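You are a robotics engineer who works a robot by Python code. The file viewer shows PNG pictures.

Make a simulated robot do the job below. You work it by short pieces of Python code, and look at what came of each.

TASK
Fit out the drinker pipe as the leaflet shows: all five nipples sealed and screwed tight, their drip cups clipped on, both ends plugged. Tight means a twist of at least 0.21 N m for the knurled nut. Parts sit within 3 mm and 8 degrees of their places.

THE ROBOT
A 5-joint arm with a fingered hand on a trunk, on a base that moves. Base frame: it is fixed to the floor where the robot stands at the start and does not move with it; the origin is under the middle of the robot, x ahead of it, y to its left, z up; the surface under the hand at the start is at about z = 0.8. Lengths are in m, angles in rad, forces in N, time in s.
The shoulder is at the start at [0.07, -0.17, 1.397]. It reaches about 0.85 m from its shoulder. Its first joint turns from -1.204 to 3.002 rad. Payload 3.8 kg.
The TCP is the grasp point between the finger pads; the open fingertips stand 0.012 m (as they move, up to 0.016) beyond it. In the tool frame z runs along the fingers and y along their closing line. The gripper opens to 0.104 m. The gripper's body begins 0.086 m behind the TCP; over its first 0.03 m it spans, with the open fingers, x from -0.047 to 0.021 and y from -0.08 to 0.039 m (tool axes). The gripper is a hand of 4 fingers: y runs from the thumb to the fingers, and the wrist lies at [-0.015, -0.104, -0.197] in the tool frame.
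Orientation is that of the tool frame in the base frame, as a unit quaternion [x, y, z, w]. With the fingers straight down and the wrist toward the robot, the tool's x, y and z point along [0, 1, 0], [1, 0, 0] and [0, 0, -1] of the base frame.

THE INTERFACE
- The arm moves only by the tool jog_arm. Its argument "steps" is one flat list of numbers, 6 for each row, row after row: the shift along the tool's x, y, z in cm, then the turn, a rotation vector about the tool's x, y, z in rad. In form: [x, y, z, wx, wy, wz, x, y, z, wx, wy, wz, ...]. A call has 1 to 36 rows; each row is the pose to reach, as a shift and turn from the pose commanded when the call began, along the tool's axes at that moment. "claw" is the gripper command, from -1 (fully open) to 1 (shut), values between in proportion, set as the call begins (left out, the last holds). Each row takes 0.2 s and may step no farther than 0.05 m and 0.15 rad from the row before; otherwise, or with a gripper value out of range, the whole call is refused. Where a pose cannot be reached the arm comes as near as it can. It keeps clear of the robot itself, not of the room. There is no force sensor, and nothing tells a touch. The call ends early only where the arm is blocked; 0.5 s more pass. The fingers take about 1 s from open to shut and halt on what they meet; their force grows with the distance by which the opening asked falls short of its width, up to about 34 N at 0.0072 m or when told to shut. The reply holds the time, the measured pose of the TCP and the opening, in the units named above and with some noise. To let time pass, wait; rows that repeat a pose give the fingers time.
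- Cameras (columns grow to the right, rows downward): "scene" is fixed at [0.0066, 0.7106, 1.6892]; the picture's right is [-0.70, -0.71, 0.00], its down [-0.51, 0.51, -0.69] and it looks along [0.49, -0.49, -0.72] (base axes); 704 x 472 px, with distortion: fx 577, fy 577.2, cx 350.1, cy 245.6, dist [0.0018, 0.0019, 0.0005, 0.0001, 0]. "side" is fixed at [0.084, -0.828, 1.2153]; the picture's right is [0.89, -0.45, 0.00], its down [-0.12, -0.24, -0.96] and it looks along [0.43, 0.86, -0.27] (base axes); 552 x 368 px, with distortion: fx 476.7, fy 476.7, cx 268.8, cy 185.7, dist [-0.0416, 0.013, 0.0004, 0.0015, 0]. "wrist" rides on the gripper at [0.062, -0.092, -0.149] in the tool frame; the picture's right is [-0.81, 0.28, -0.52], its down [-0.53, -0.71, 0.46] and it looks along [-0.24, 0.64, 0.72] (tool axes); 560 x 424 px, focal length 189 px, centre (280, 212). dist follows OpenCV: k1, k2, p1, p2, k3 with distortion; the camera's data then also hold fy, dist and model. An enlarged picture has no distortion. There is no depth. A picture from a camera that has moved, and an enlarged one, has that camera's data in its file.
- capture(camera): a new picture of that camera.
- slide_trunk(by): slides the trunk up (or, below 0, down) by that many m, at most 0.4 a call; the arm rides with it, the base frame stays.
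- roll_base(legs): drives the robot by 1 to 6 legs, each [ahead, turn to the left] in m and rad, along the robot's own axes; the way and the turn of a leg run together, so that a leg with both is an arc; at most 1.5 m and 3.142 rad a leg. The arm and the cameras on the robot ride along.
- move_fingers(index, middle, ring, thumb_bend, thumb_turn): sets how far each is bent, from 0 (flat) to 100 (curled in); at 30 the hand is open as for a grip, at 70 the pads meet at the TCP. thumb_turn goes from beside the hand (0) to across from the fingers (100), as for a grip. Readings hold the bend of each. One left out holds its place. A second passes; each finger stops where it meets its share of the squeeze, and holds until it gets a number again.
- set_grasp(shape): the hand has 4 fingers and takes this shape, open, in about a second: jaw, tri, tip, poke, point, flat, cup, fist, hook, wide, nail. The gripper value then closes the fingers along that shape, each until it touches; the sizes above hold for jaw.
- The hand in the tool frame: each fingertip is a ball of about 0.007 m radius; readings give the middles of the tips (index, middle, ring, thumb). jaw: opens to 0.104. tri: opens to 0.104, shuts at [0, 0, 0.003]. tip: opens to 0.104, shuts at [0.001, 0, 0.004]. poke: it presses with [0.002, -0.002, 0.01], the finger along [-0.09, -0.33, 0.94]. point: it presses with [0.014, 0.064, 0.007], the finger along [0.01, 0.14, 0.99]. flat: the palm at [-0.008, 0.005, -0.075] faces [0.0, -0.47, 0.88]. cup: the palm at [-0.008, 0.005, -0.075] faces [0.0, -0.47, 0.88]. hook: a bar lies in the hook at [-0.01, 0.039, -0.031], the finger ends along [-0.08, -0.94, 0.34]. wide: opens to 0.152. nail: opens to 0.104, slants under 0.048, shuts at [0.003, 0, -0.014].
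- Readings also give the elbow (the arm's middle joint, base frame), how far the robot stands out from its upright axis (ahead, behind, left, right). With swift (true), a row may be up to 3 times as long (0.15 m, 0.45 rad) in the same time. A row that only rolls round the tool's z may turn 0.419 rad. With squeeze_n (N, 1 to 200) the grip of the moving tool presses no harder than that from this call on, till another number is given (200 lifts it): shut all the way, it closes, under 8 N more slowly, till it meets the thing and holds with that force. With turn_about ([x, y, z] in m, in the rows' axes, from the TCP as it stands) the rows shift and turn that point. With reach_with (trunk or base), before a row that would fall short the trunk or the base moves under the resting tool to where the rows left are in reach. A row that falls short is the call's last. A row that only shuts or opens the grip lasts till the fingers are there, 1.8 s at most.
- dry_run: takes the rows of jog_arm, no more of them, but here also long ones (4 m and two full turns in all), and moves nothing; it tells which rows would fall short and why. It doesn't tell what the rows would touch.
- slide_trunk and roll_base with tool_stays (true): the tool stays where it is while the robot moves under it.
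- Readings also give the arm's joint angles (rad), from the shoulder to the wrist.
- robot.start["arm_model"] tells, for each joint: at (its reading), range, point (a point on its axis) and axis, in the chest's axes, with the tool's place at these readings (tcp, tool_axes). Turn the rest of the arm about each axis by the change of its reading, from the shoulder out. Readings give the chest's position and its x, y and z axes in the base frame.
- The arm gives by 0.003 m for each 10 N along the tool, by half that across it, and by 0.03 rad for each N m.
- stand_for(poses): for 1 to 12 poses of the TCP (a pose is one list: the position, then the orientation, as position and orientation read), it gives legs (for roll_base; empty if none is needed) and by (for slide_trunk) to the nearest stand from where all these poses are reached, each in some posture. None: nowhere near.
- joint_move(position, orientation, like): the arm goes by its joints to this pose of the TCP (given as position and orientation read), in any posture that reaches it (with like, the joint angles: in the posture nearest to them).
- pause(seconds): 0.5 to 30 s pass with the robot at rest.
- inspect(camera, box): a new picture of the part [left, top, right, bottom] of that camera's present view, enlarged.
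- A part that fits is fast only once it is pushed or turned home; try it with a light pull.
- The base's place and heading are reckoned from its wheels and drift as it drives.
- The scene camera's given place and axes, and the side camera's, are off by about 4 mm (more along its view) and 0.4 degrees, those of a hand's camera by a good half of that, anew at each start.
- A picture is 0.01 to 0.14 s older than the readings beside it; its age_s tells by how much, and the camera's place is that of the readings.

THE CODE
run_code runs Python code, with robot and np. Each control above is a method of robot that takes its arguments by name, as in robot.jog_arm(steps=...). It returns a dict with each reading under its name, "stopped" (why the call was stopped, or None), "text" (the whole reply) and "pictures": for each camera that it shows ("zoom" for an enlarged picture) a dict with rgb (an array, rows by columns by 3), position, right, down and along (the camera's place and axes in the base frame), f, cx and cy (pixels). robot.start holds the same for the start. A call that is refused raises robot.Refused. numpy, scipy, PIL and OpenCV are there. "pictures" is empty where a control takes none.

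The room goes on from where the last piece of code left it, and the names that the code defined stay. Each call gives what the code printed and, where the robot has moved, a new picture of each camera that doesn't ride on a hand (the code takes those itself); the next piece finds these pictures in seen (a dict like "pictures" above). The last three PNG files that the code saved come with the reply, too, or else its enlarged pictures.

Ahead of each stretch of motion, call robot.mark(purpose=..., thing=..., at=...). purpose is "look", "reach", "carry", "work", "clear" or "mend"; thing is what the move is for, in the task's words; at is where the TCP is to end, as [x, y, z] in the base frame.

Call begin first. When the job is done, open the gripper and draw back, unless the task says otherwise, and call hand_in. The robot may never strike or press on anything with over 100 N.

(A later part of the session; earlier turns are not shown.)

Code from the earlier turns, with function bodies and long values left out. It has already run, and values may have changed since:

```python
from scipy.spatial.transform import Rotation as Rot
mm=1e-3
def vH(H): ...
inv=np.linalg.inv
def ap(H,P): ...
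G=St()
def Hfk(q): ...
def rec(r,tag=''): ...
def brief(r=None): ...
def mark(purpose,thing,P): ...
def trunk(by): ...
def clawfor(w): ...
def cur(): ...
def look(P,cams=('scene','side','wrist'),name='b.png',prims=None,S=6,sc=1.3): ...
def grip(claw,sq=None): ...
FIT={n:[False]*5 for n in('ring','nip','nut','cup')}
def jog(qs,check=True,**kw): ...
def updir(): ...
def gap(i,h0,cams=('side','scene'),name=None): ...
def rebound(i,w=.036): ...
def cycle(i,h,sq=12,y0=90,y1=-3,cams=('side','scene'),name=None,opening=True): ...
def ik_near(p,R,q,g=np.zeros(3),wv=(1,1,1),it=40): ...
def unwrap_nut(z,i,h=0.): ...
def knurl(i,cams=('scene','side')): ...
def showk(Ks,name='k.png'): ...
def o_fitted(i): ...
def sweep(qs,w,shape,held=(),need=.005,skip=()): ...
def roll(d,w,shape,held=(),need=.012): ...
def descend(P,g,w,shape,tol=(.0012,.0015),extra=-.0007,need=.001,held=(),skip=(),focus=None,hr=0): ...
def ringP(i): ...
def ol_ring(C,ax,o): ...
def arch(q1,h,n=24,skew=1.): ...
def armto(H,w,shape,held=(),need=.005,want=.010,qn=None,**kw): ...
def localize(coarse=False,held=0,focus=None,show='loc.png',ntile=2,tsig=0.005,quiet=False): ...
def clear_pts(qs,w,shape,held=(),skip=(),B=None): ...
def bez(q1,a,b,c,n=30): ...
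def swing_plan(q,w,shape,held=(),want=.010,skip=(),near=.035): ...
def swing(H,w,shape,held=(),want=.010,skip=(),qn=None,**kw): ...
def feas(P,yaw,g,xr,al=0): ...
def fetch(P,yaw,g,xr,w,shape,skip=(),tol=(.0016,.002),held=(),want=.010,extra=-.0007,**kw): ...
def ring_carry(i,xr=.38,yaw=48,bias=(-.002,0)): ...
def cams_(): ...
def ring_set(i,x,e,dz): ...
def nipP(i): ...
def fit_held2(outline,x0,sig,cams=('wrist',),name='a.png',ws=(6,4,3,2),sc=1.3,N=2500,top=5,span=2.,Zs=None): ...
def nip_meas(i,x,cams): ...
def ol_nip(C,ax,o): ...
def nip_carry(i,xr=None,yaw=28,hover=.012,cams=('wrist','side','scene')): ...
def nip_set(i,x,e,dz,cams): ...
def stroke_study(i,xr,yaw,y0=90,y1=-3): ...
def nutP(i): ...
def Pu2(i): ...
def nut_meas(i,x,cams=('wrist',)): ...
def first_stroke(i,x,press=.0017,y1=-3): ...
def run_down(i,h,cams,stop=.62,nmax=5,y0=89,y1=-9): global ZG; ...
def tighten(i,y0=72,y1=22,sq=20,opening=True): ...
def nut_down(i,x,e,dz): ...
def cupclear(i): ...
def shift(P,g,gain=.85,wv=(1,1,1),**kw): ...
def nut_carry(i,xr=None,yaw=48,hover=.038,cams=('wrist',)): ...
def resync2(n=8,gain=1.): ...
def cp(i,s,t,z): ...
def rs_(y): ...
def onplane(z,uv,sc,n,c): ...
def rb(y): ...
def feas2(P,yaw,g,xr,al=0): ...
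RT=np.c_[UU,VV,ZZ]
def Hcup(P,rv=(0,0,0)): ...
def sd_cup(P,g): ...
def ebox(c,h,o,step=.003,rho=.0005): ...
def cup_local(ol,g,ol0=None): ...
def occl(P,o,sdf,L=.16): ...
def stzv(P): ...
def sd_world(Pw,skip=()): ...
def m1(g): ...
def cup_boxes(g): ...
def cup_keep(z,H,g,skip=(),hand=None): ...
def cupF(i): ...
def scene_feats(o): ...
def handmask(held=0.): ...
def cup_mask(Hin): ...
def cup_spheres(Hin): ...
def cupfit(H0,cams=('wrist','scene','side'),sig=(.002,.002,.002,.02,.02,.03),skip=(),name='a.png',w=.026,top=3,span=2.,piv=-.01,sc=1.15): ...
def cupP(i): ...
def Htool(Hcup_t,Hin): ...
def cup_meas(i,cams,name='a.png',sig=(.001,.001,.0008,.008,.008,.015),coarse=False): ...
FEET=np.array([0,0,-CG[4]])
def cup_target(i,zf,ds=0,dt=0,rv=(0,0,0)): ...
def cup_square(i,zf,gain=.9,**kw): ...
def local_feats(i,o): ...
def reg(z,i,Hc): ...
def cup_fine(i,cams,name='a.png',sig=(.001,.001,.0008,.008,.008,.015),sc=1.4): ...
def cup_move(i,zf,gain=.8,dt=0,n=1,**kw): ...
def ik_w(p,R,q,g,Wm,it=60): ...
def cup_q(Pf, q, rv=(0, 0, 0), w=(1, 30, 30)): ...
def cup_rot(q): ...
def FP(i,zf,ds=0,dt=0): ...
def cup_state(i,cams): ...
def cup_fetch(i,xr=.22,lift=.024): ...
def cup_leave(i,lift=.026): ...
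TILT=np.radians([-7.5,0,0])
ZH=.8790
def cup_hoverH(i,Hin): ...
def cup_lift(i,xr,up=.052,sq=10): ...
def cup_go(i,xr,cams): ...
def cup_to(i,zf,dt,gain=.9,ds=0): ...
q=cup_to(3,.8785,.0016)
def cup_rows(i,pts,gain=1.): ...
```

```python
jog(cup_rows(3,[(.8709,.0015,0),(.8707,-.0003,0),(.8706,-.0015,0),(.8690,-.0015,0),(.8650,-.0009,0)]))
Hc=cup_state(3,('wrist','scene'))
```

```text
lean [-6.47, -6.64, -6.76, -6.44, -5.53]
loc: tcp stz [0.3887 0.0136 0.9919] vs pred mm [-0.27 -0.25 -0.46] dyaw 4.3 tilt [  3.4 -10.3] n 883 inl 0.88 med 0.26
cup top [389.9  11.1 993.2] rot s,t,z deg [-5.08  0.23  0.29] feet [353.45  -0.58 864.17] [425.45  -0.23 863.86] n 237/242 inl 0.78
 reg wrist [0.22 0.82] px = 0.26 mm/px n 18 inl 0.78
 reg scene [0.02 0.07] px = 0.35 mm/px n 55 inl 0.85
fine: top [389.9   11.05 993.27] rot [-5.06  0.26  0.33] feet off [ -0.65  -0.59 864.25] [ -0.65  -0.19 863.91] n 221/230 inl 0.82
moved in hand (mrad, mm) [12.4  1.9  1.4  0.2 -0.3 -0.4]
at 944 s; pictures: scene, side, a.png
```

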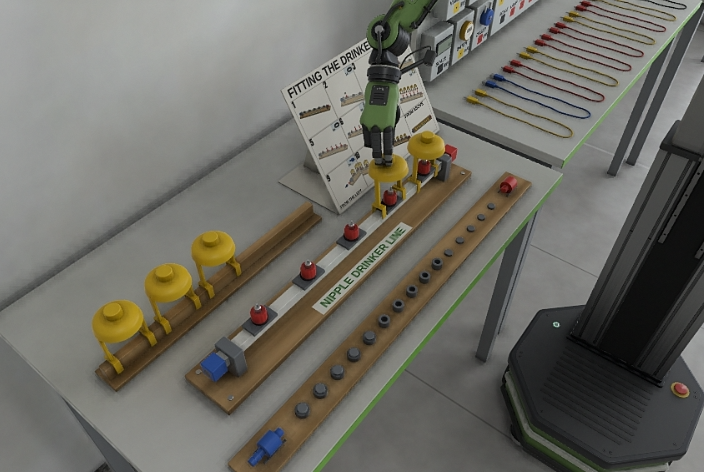

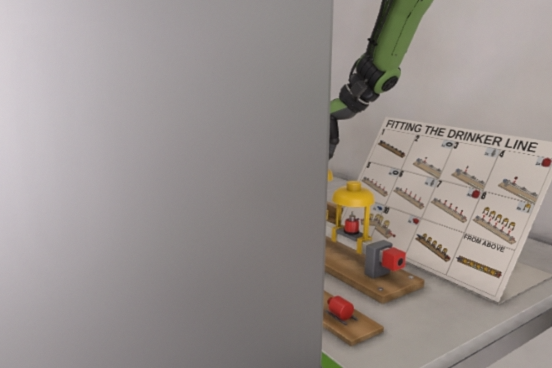

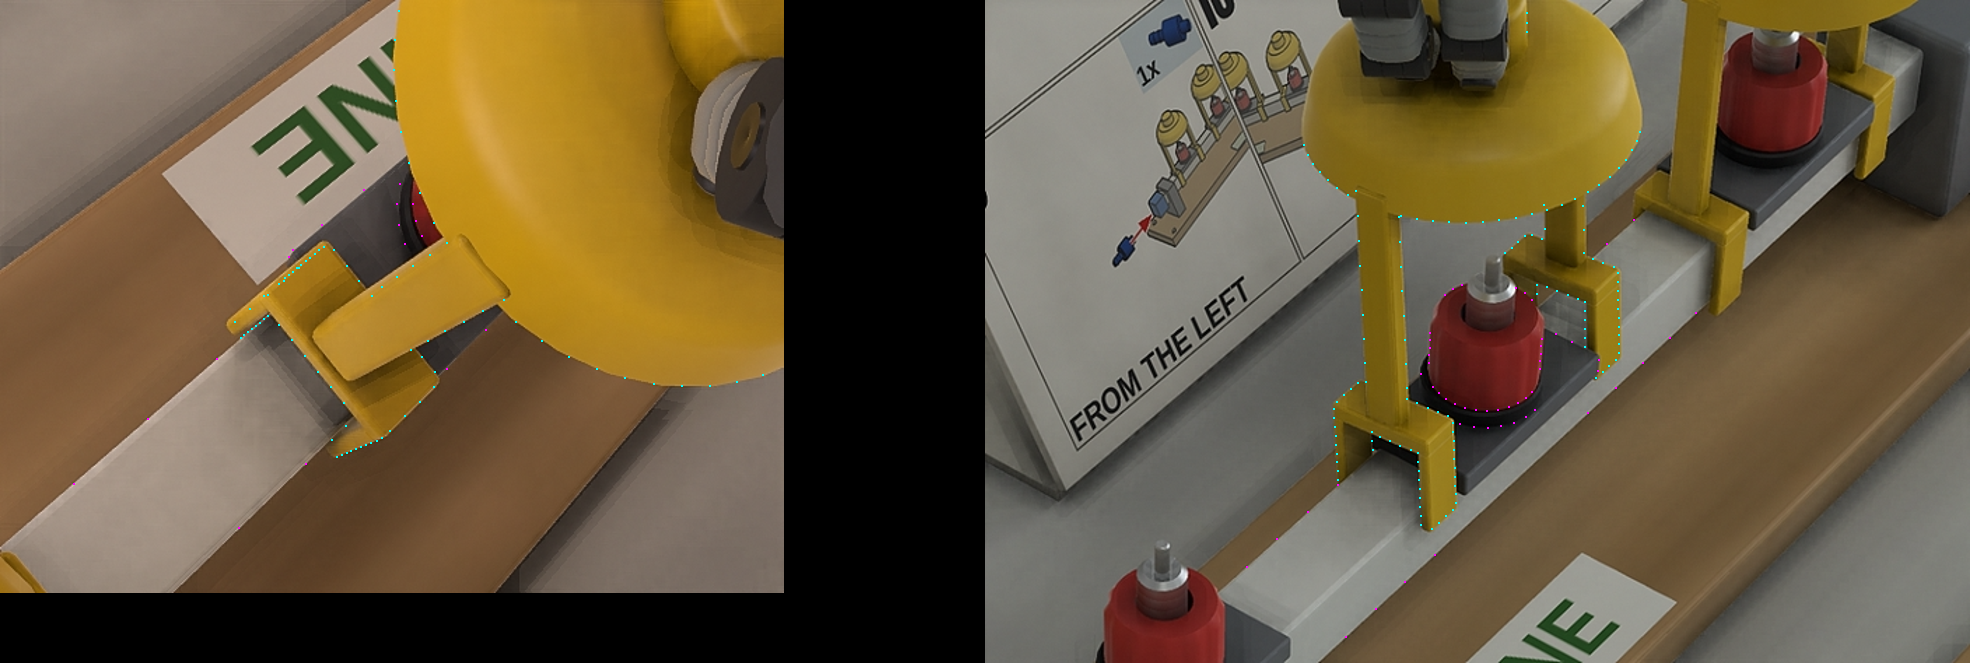

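```python
def cup_home(i,cams):
    qs=cup_rows(i,[(.8600,-.0002,0),(.8550,0,0),(.8505,0,0),(.8475,0,0)]);assert abs(cup_rot(qs[-1])[0])<1.5
    mark('work','drip cup %d'%(i+1),(G.B@Hfk(qs[-1]))[:3,3]);jog(qs);trunk(-.0072);brief();G.Bpress=G.B.copy();return cup_state(i,cams)
def cup_pull(i,cams,up=.0105):
    grip(1,4);z0=cur()[2,3];trunk(up);Hc=cup_state(i,cams);print('tcp went %.1f'%((cur()[2,3]-z0)/mm),'w',G.last['grip_width']);return Hc
Hc=cup_home(3,('wrist','scene'))
```

```text
lean [-4.23, -3.01, -1.84, -1.01]
t 945.7 dq [ 0.004  0.006 -0.001  0.004 -0.   ] dpose(tool) mm [-0.7  2.6 -1.6] mrad [-3.6 -0.3 -7.3] chest [0.1254, -0.43, 1.3893] cz 1.3865 w 0.0206 bend [63.0, 65.0, 100.0, 61.0, 100.0]
loc: tcp stz [0.3885 0.0035 0.9741] vs pred mm [-0.31 -1.41  5.27] dyaw 0.0 tilt [ 0.5 -5.8] n 893 inl 0.89 med 0.23
cup top [390.3   0.3 976.3] rot s,t,z deg [-0.27  0.15 -0.41] feet [353.96  -0.04 846.7 ] [425.96  -0.56 846.52] n 199/211 inl 0.83
 reg wrist [0.27 1.56] px = 0.24 mm/px n 11 inl 0.82
 reg scene [0.01 0.05] px = 0.35 mm/px n 51 inl 0.80
fine: top [390.21   0.07 976.48] rot [-0.24  0.16 -0.47] feet off [ -0.15  -0.16 846.89] [ -0.15  -0.76 846.69] n 188/204 inl 0.75
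moved in hand (mrad, mm) [11.1  7.7 -8.1  0.5 -0.8  1.2]
at 946 s; pictures: scene, side, a.png
```

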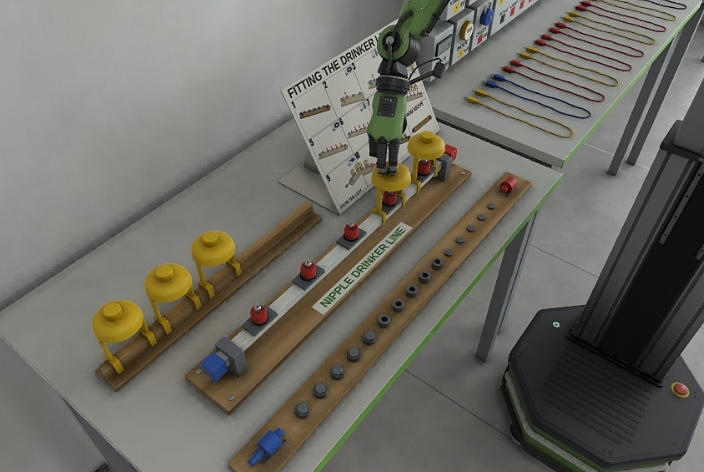

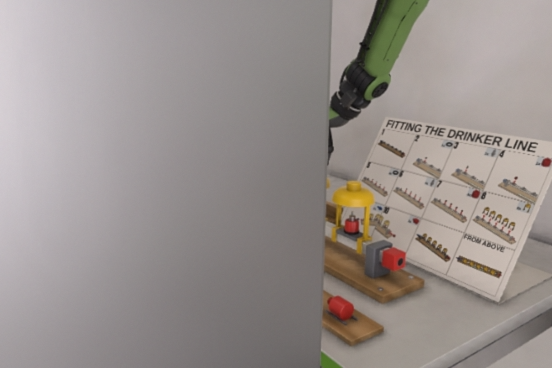

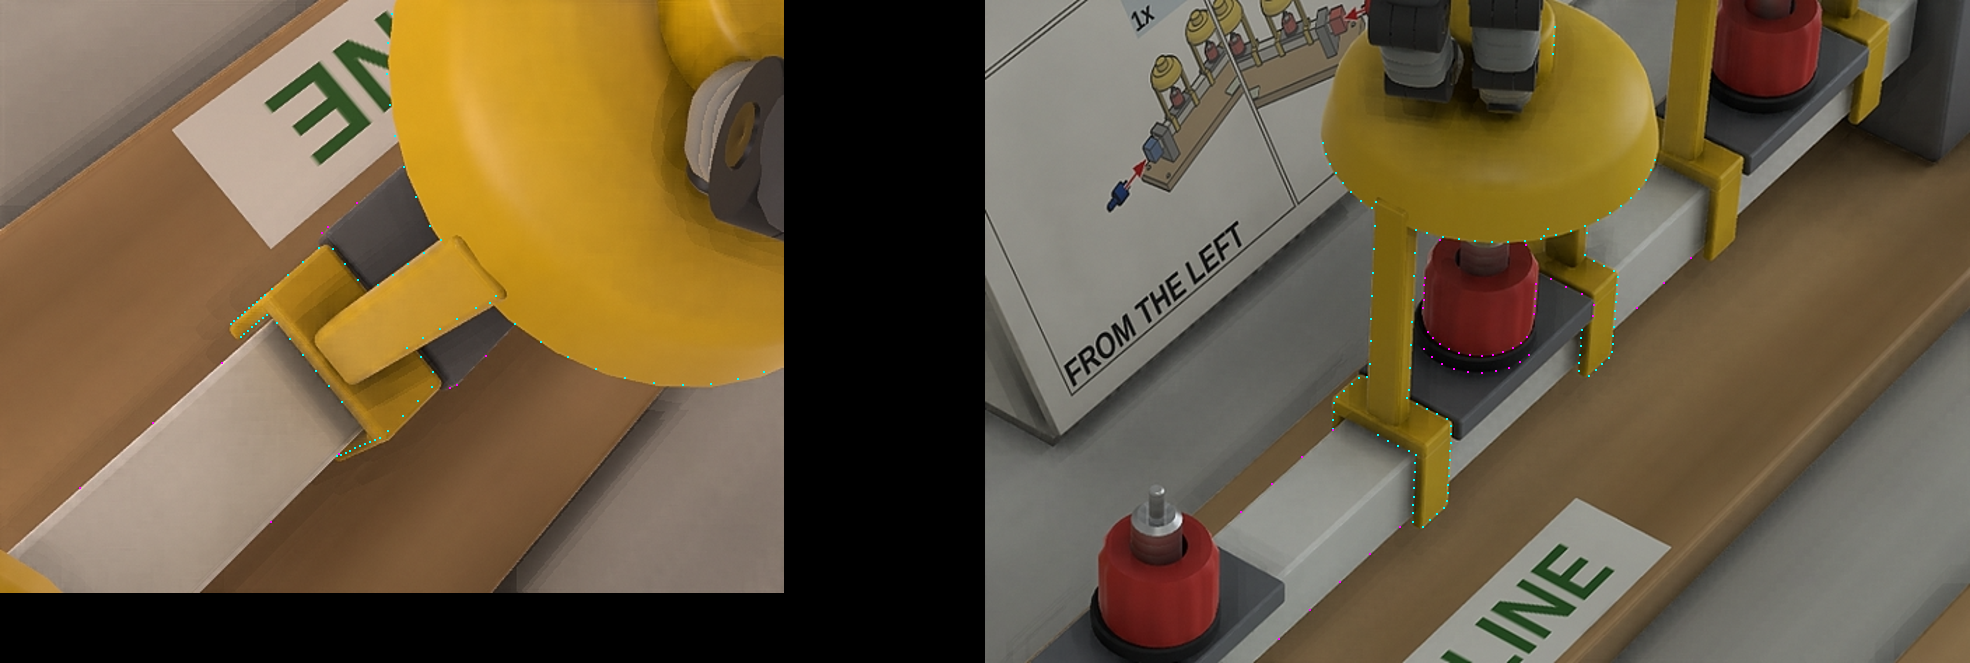

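```python
Hc=cup_pull(3,('wrist','scene'),.010)
```

```text
grip t 946.4 w 0.0215 bend [62.0, 65.0, 100.0, 60.0, 100.0] tips [[0.0089, 0.0165, 0.0044], [-0.0089, 0.0145, 0.003], [-0.0249, -0.0038, -0.0661], [0.003, -0.0189, 0.0026]]
loc: tcp stz [0.3885 0.0043 0.9776] vs pred mm [ 0.05  0.76 -6.46] dyaw -1.9 tilt [ 2.4 -8.5] n 899 inl 0.89 med 0.24
cup top [390.3  -0.2 976.4] rot s,t,z deg [-0.04  0.15 -0.43] feet [353.94  -0.01 846.81] [425.94  -0.55 846.61] n 204/226 inl 0.82
 reg wrist [-0.01  1.2 ] px = 0.25 mm/px n 11 inl 0.91
 reg scene [0.02 0.13] px = 0.35 mm/px n 49 inl 0.84
fine: top [390.2   -0.24 976.57] rot [-0.05  0.16 -0.49] feet off [ -0.16  -0.05 846.98] [ -0.16  -0.67 846.78] n 194/204 inl 0.75
moved in hand (mrad, mm) [ 4.8 -2.9  1.5 -0.  -1.1 -3.5]
tcp went 3.5 w 0.0216
at 947 s; pictures: scene, side, a.png
```

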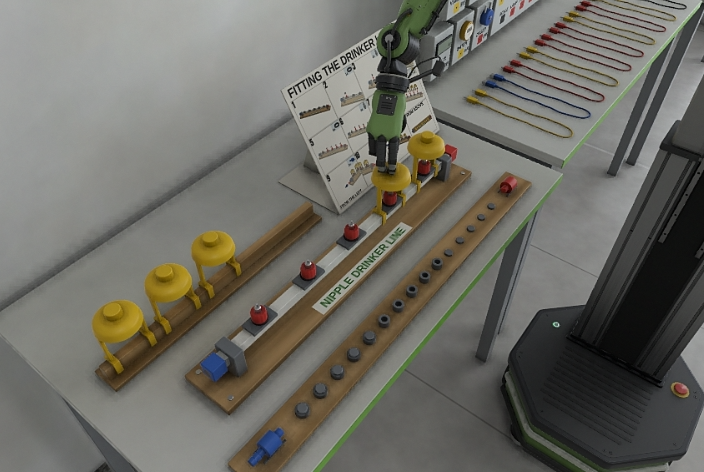

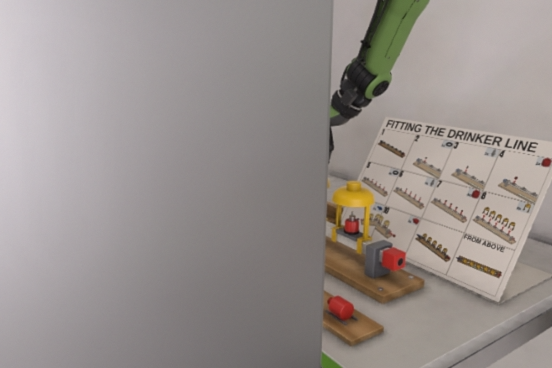

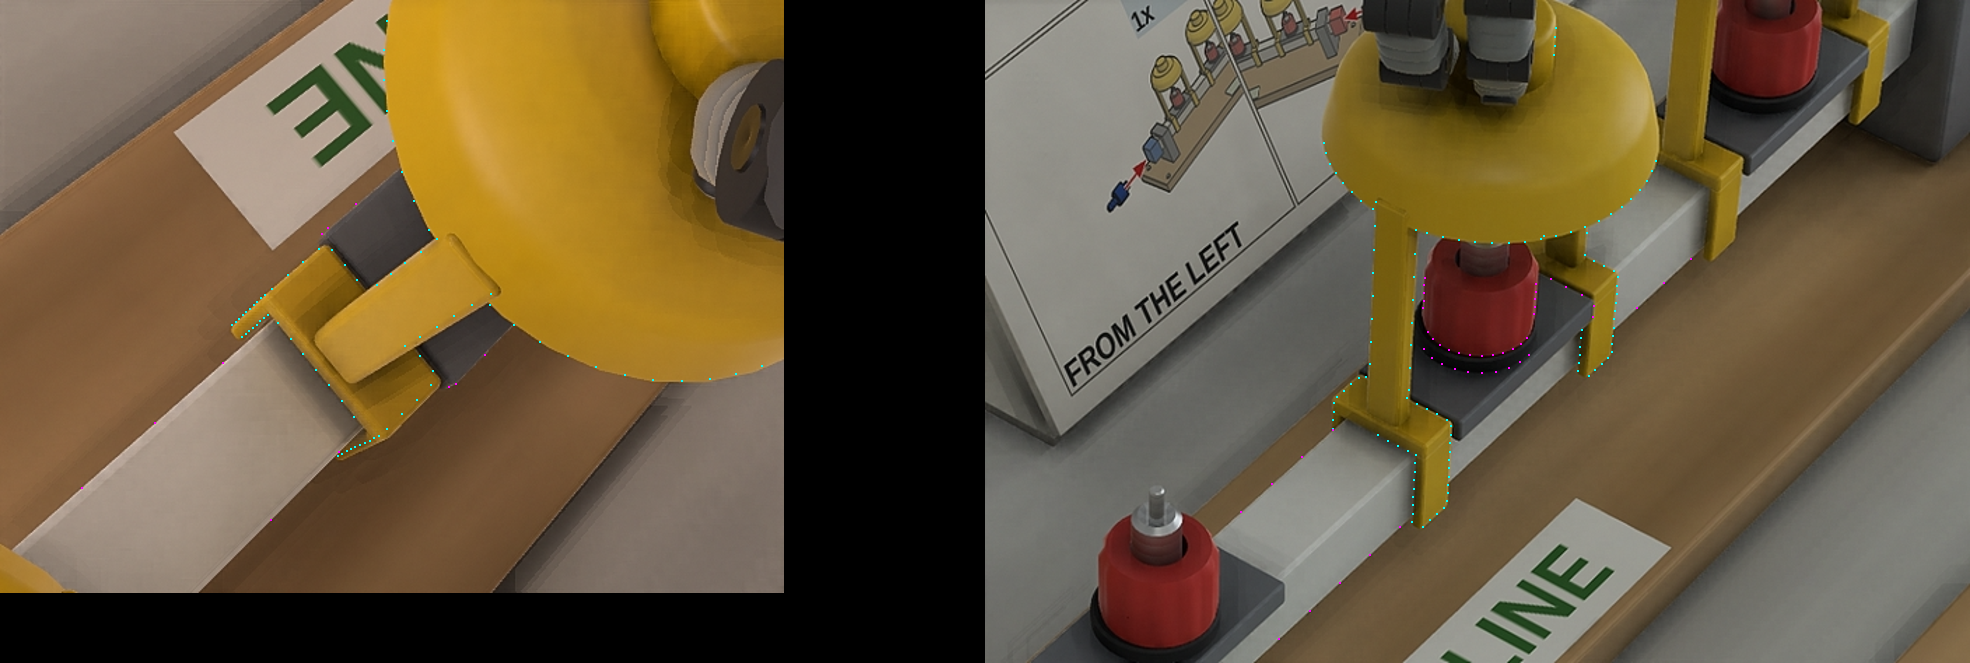

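```python
def cup_leave(i,lift=.028):
    mark('clear','drip cup %d'%(i+1),cur()[:3,3]+[0,0,lift]);grip(clawfor(.040),18);FIT['cup'][i]=True;G.mpts=None;trunk(lift);brief()
cup_leave(3);resync2(n=0,gain=.7)
e,dz=cup_fetch(2)
look(cupP(2),('side','wrist'),name='b.png')
```

```text
grip t 948.7 w 0.0394 bend [54.0, 55.0, 95.0, 55.0, 100.0] tips [[0.008, 0.0262, 0.0039], [-0.0073, 0.0265, 0.0041], [-0.025, -0.0063, -0.0554], [-0.0002, -0.0285, 0.0024]]
t 949.6 dq [ 0.007 -0.01   0.001  0.001 -0.012] dpose(tool) mm [ 0.4  0.1 -0.4] mrad [-8.7 -4.2 -2.5] chest [0.1278, -0.4261, 1.4259] cz 1.4245 w 0.0394 bend [54.0, 55.0, 95.0, 55.0, 100.0]
resync by [ 0.0041 -0.0074 -0.0005  0.0001 -0.0087] sd [0. 0. 0. 0. 0.] 1
tilt [ 2.2 -2.2] [ 0.7668 -0.5259 91.12  ]
base s,t,h [ 0.2776 -0.5382 91.0795] [0.0462, 0.0537, 1.729]
loc: tcp stz [-0.098  -0.0002  1.0063] vs pred mm [2.28 7.48 0.7 ] dyaw -2.0 tilt [ 2.5 -0.7] n 828 inl 0.81 med 0.35
dz -0.09888908404238703
swing (0, 0, 1) rows 10 slack 59.1 clear 71.1 cupT2 start 100.1 max tilt 1.7
loc: tcp stz [0.0464 0.1603 1.0433] vs pred mm [ 1.7  -0.96  0.76] dyaw -1.5 tilt [ 5.4 -1.2] n 1306 inl 0.83 med 0.36
target - grip: tool x,y mm [-1.49  1.26] dz mm -99.6
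loc: tcp stz [0.0463 0.1606 0.9442] vs pred mm [-0.07  0.29  0.81] dyaw -1.0 tilt [ 2.5 -1.4] n 891 inl 0.78 med 0.39
t 956.5 dq [ 0.003  0.001  0.004 -0.001  0.001] dpose(tool) mm [-0.2  0.5  1. ] mrad [-1.2 -0.  -0.4] chest [0.0471, 0.0543, 1.3266] cz 1.3246 w 0.0396 bend [54.0, 55.0, 95.0, 55.0, 100.0]
target - grip: tool x,y mm [-1.18  1.3 ] dz mm -0.5
at 956 s; pictures: scene, side, b.png
```

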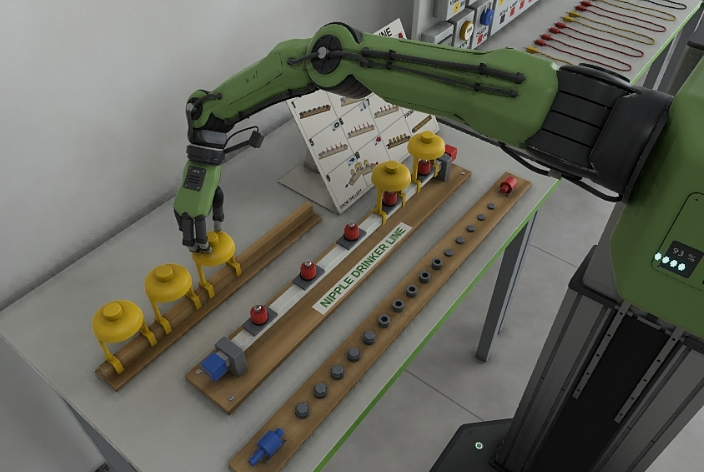

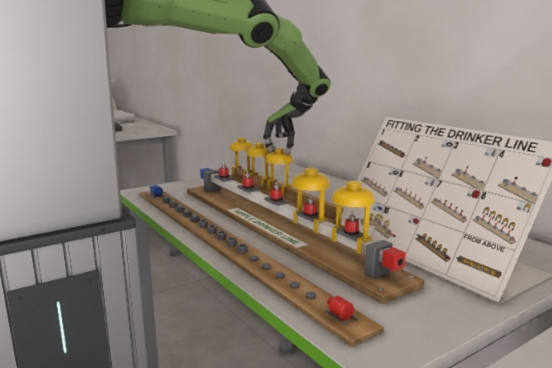

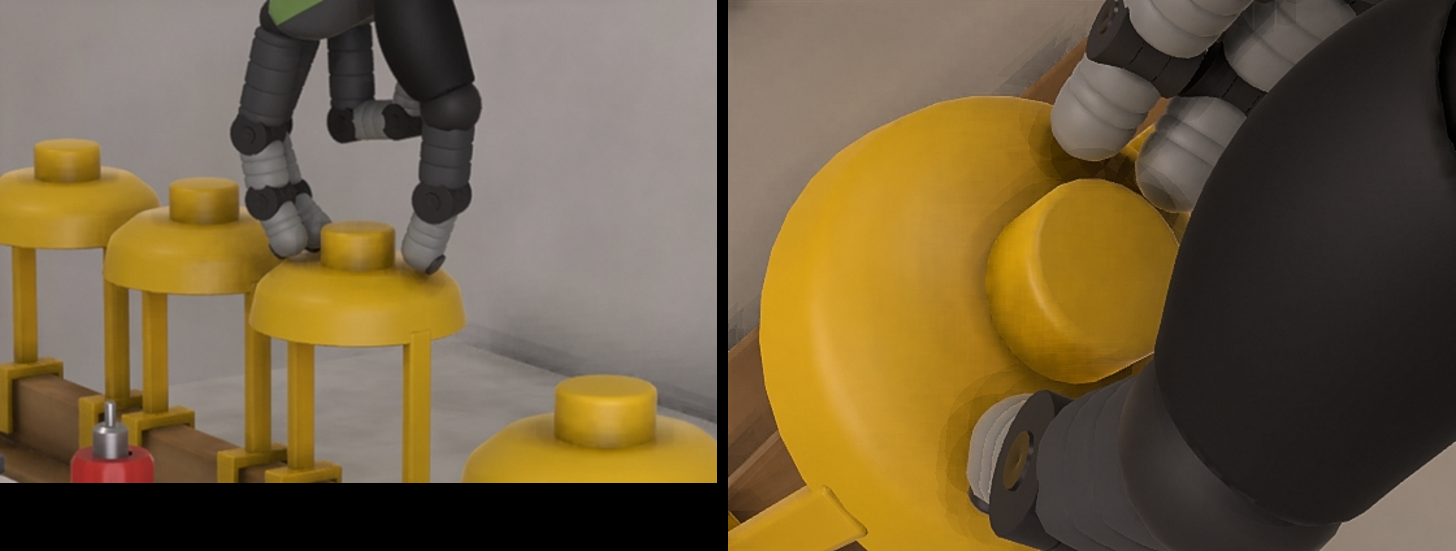

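```python
Hc=cup_lift(2,.37,sq=20);Hc=cup_go(2,.37,('wrist','scene','side'))
```

```text
grip t 957.4 w 0.0249 bend [55.0, 61.0, 95.0, 61.0, 100.0] tips [[0.0087, 0.0259, 0.0042], [-0.0083, 0.0184, 0.0037], [-0.0246, -0.0068, -0.0548], [-0.0001, -0.021, 0.0034]]
drive -0.3598502875110214 dz 0.07543285984158332 chest 1.4520324261877358
loc: tcp stz [0.0468 0.1611 1.0703] vs pred mm [ 0.47  0.45 -1.33] dyaw 1.5 tilt [6.4 0.3] n 1079 inl 0.82 med 0.37
cup top [  45.7  159.9 1072.5] rot s,t,z deg [-1.09 -0.78 -0.95] feet [ 11.45 158.   942.33] [ 83.43 156.82 943.33] n 445/445 inl 0.76
in hand mm [ 0.7  1.4 -2.2]
drive -0.359235742228947 above hover 0.04891599005765269
swing (0, 0.04, 0.4) rows 9 slack 1.1 clear 15.1 cupT1 start 29.1 max tilt 6.7
drive clearance 0.00887929902354058
base s,t,h [ 0.6321 -0.5248 90.9793] [0.1004, -0.2938, 1.728]
t 964.3 dq [ 0.007 -0.006 -0.001  0.002 -0.005] dpose(tool) mm [-0.3  0.6 -1.8] mrad [-8.3 -4.2 -1.8] chest [0.1036, -0.2937, 1.4532] cz 1.4520 w 0.0224 bend [63.0, 62.0, 100.0, 62.0, 100.0]
loc: tcp stz [0.2554 0.0187 1.0544] vs pred mm [1.65 0.03 0.3 ] dyaw -2.1 tilt [ 2.7 -4.4] n 1152 inl 0.87 med 0.32
cup top [ 255.    18.5 1056.2] rot s,t,z deg [-6.07  0.96  1.66] feet [217.02   3.74 927.92] [288.98   5.76 926.6 ] n 457/460 inl 0.75
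at 964 s; pictures: scene, side, b.png, a.png
```

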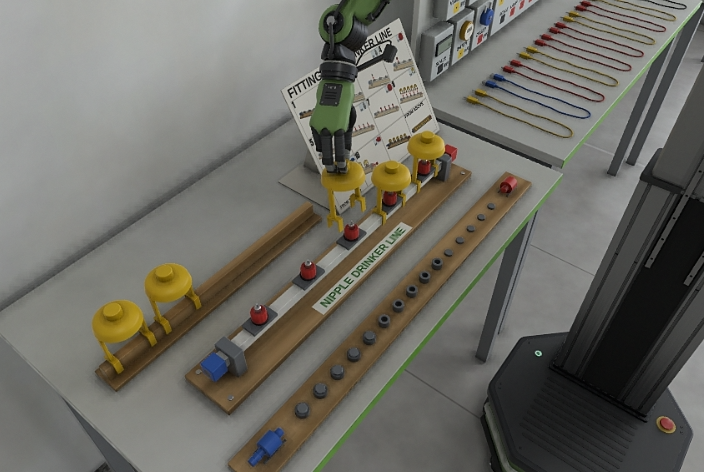

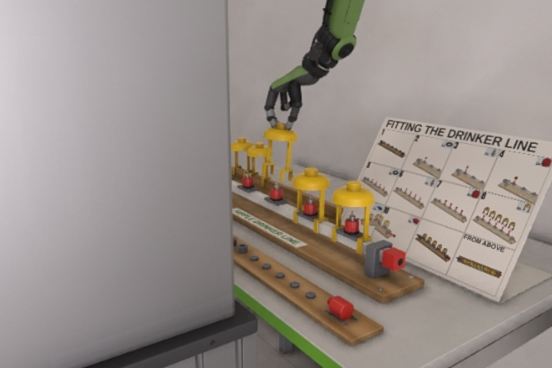

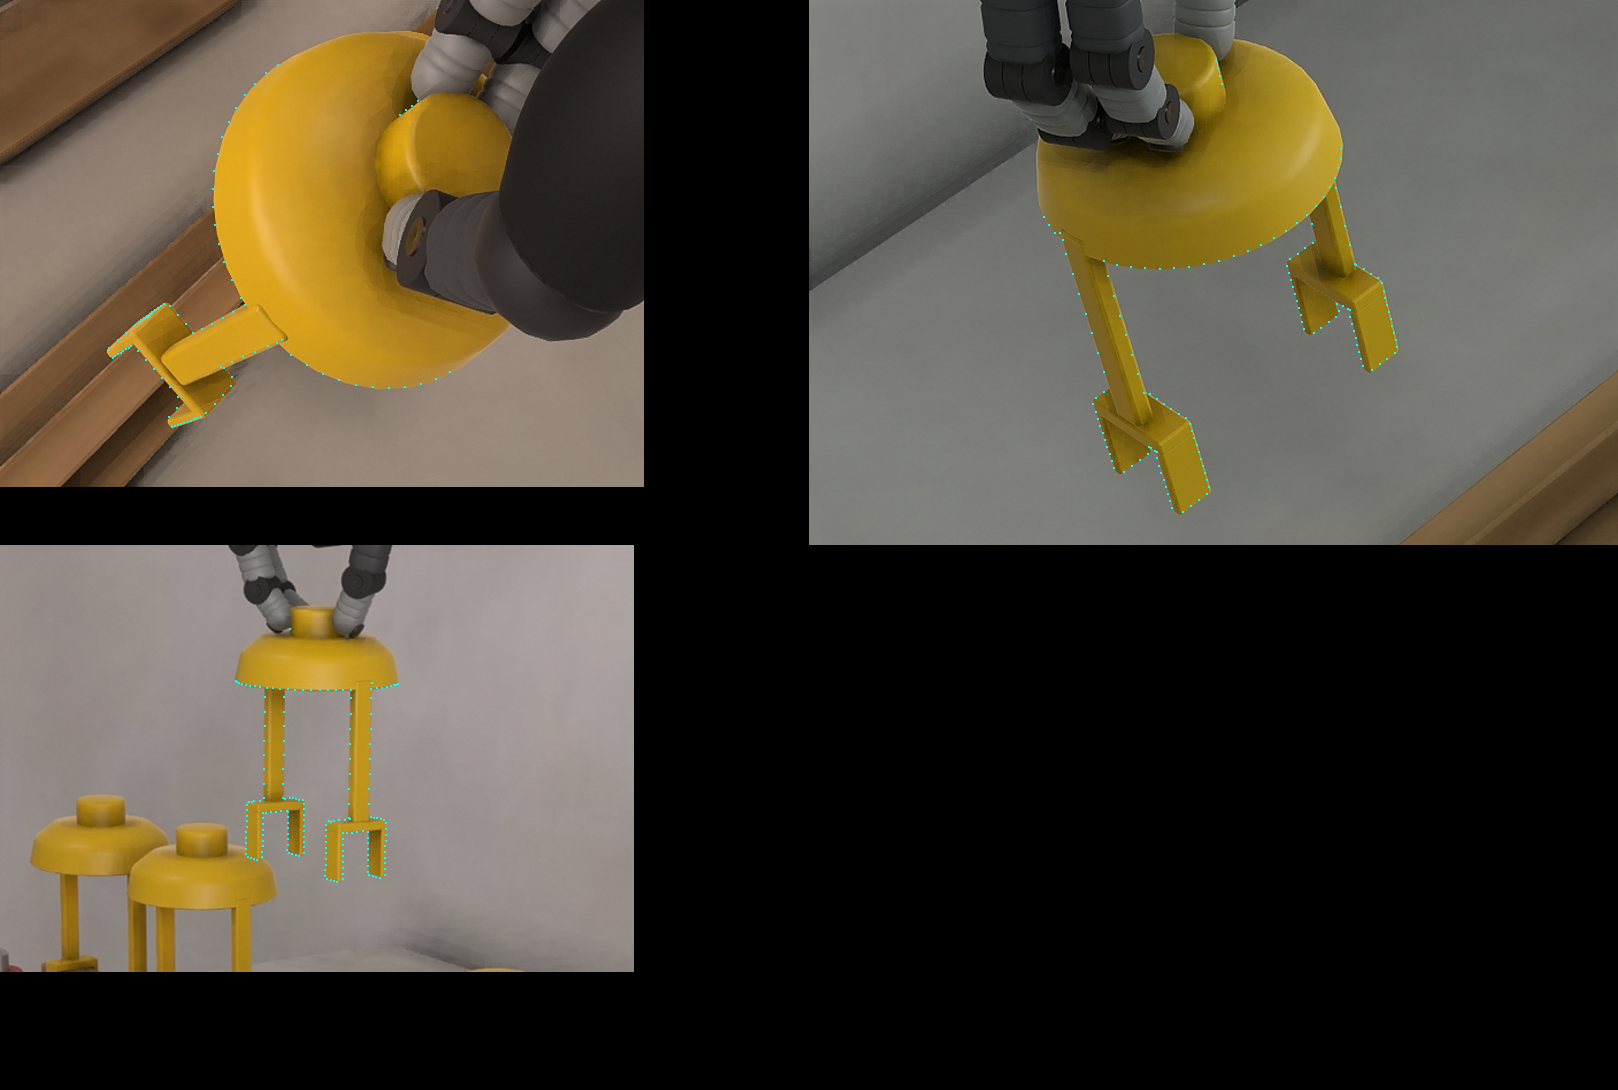

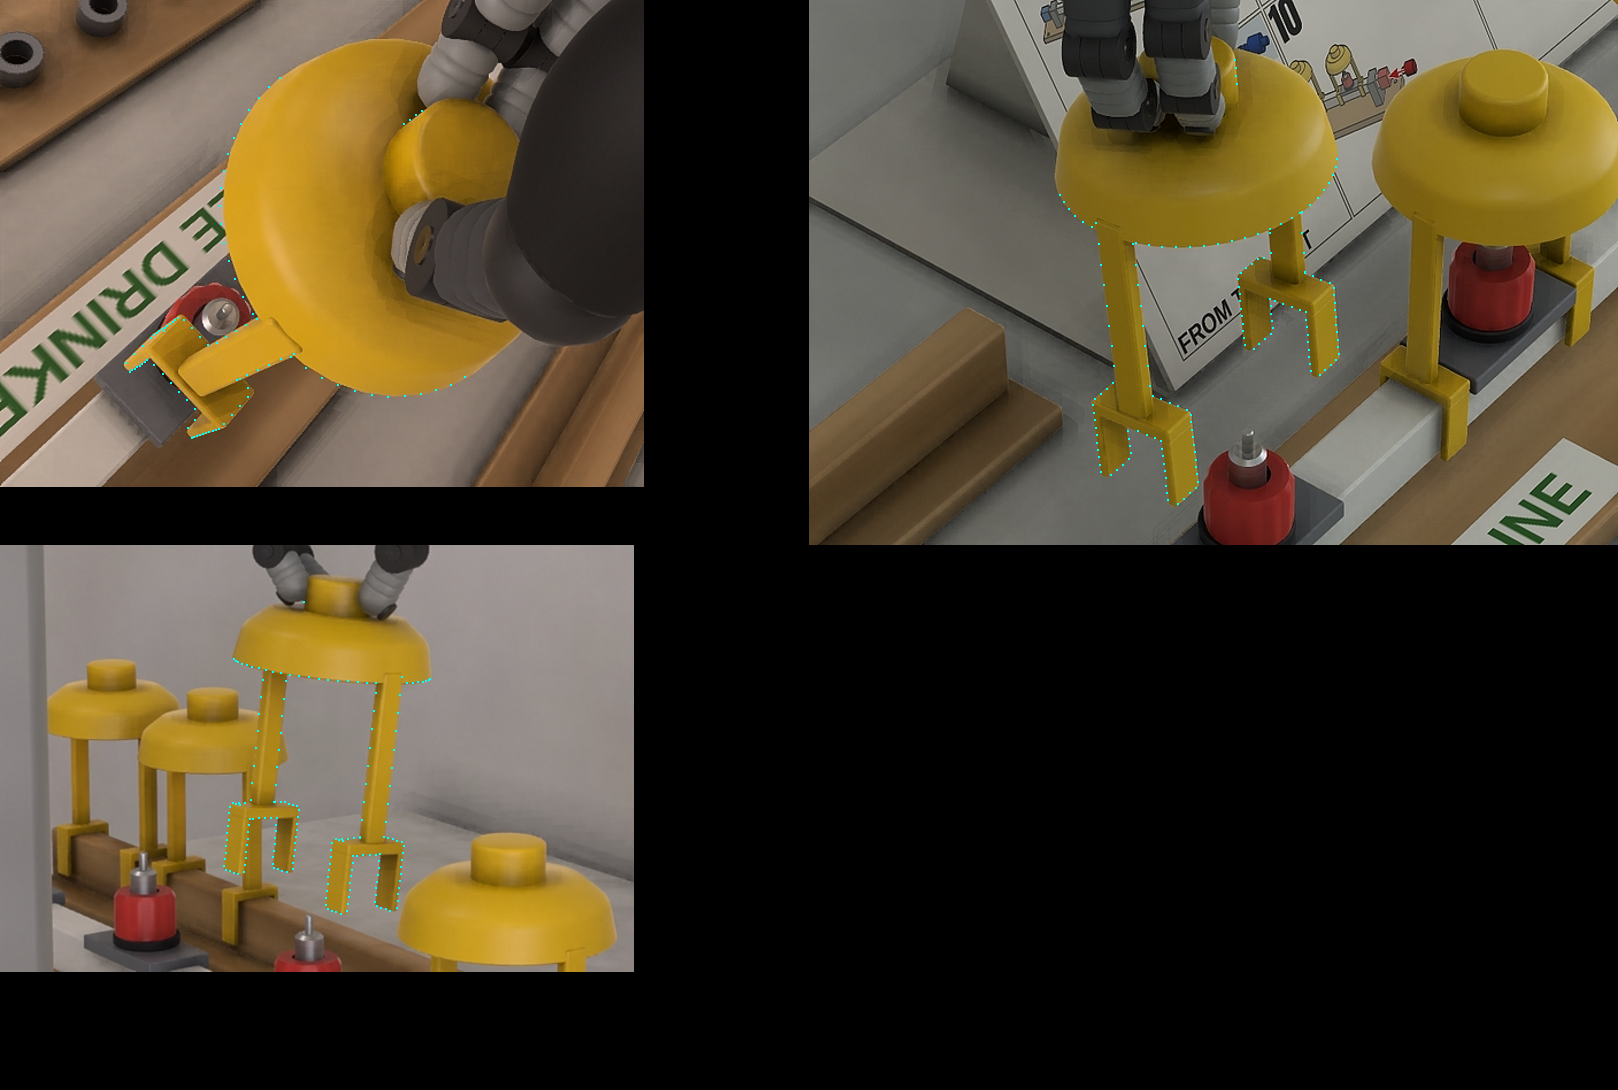

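```python
C3=('wrist','scene','side')
Hin0=G.Hin.copy();dz=cup_square(2,ZH,gain=.95,dt=.0016,rv=TILT);trunk(dz-.0006)
Hc=cup_meas(2,C3,name=None);Hc=cup_fine(2,C3,sc=1.1);print('moved in hand',np.round(vH(inv(Hin0)@G.Hin)*1e3,1))
```

```text
dq [-0.0075 -0.0042 -0.0068  0.0098  0.0328] arm moves z by -1.6 trunk -0.0467
loc: tcp stz [0.2615 0.0187 1.0068] vs pred mm [ 1.29 -0.01  1.54] dyaw 0.1 tilt [ 0.7 -8.5] n 1039 inl 0.86 med 0.33
cup top [ 260.6   18.8 1008.8] rot s,t,z deg [-7.65  0.3   0.43] feet [223.99   1.3  880.44] [295.98   1.81 880.03] n 435/437 inl 0.74
 reg wrist [0.56 0.7 ] px = 0.28 mm/px n 25 inl 0.68
 reg scene [0.11 0.06] px = 0.33 mm/px n 55 inl 0.82
 reg side [0.19 0.18] px = 0.40 mm/px n 48 inl 0.83
fine: top [ 260.6    18.82 1008.8 ] rot [-7.65  0.31  0.45] feet off [ -0.02   1.28 880.47] [ -0.02   1.82 880.05] n 407/418 inl 0.73
moved in hand [-6.5  0.3  6.1 -0.4  0.3  0.3]
at 966 s; pictures: scene, side, a.png
```

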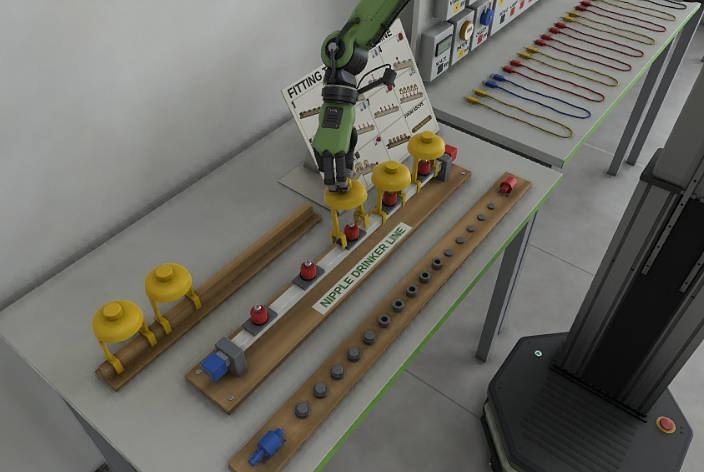

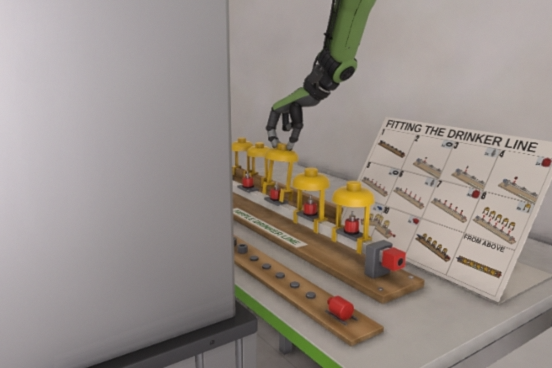

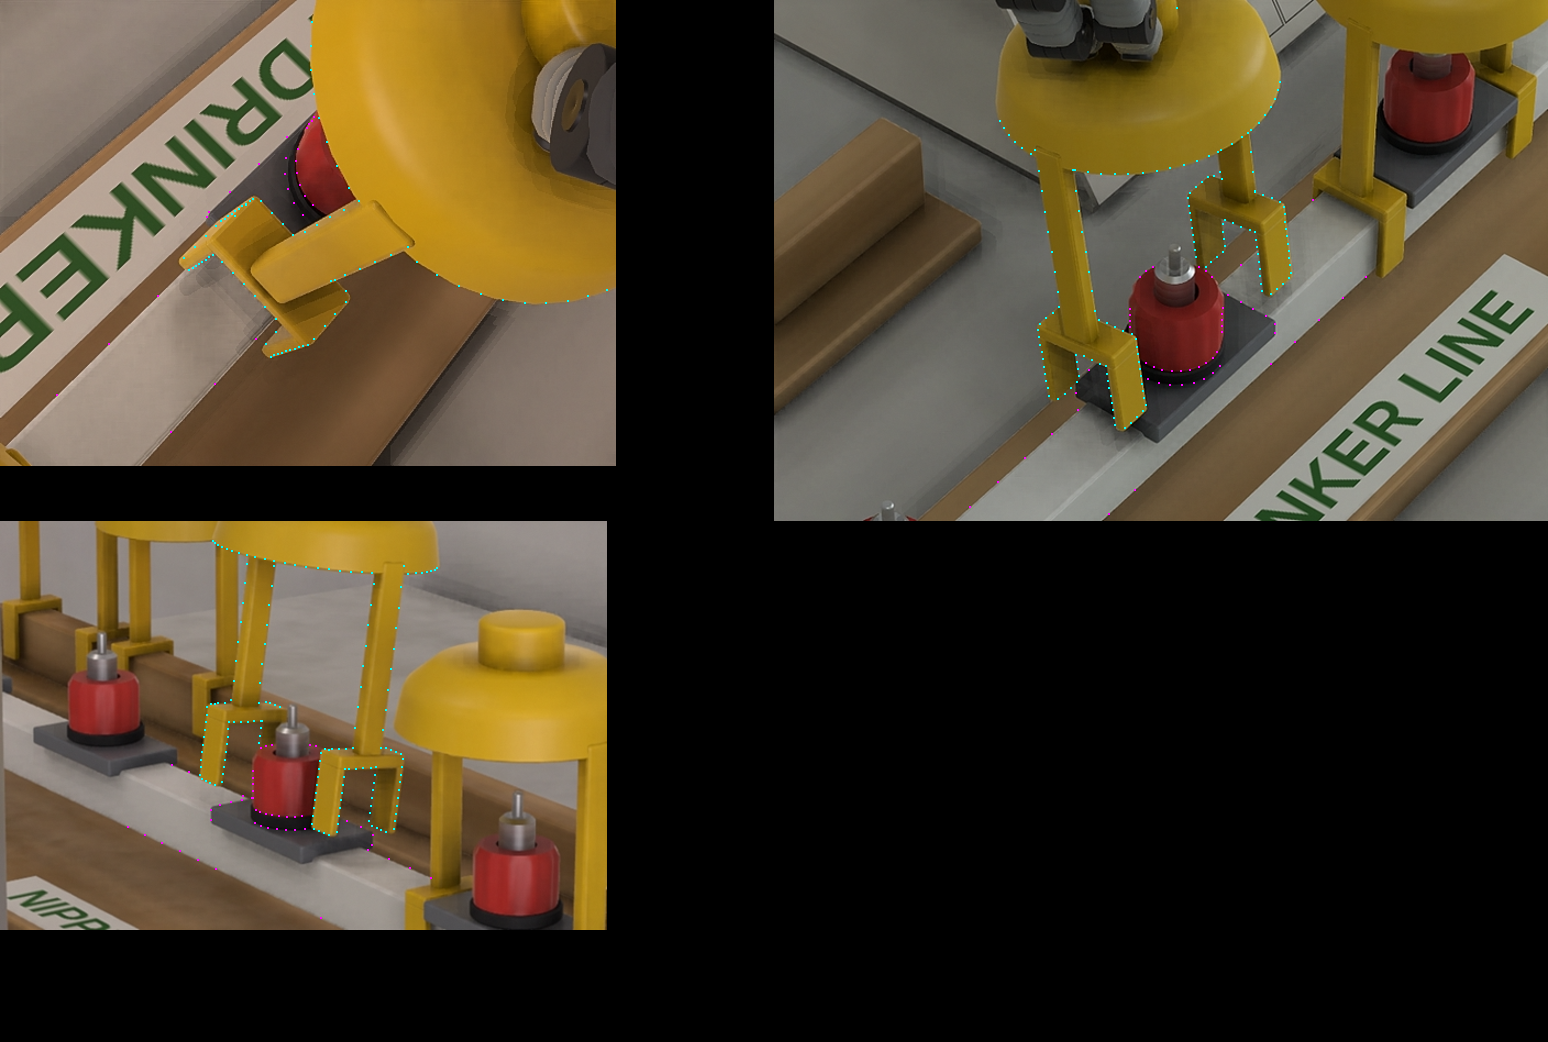

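```python
def cup_window(i,cams):
    z=G.feet[:,2].mean();jog(cup_rows(i,[(max(z-.002,.8778),.0017,0),(.8742,.0017,0),(.8709,.0017,0)]))
    Hc=cup_meas(i,cams,name=None);return cup_fine(i,cams,sc=1.1,name='b.png')
def cup_enter(i,cams):
    assert G.feet[:,2].max()<.8735 and G.feet[:,1].min()>.0003,G.feet
    jog(cup_rows(i,[(.8710,.0014,0),(.8709,-.0003,0),(.8708,-.0015,0),(.8692,-.0015,0),(.8652,-.0009,0)]))
    return cup_state(i,cams)
Hc=cup_window(2,C3);Hc=cup_enter(2,('wrist','side'))
```

```text
lean [-7.24, -6.36, -5.61]
loc: tcp stz [0.2615 0.0147 0.9971] vs pred mm [ 0.53  0.4  -0.87] dyaw -0.4 tilt [ 0.3 -4.9] n 1035 inl 0.85 med 0.32
cup top [260.5  14.7 999.3] rot s,t,z deg [-5.39  0.01 -0.01] feet [224.49   2.55 870.16] [296.49   2.53 870.14] n 415/417 inl 0.79
 reg wrist [0.43 0.79] px = 0.27 mm/px n 23 inl 0.87
 reg scene [ 0.28 -0.04] px = 0.33 mm/px n 58 inl 0.86
 reg side [-0.1   0.08] px = 0.40 mm/px n 53 inl 0.89
fine: top [260.47  14.73 999.26] rot [-5.35 -0.03 -0.01] feet off [  0.54   2.66 870.12] [  0.54   2.65 870.15] n 386/398 inl 0.78
lean [-5.6, -5.78, -5.9, -5.52, -4.46]
loc: tcp stz [0.2606 0.0089 0.9928] vs pred mm [-0.38 -0.22  0.42] dyaw 0.7 tilt [ 3.9 -4.4] n 1042 inl 0.86 med 0.32
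cup top [260.1   9.  995.1] rot s,t,z deg [-4.15  0.23 -0.5 ] feet [223.5   -0.1  865.88] [295.49  -0.73 865.61] n 249/253 inl 0.73
 reg wrist [0.63 0.6 ] px = 0.26 mm/px n 18 inl 0.78
 reg side [-0.11  0.11] px = 0.40 mm/px n 53 inl 0.87
fine: top [260.06   8.9  995.06] rot [-4.03  0.24 -0.46] feet off [ -0.53   0.09 865.84] [ -0.53  -0.5  865.55] n 229/234 inl 0.64
moved in hand (mrad, mm) [11.1  4.7 -8.5  0.4 -0.1  0.1]
at 969 s; pictures: scene, side, b.png, a.png
```

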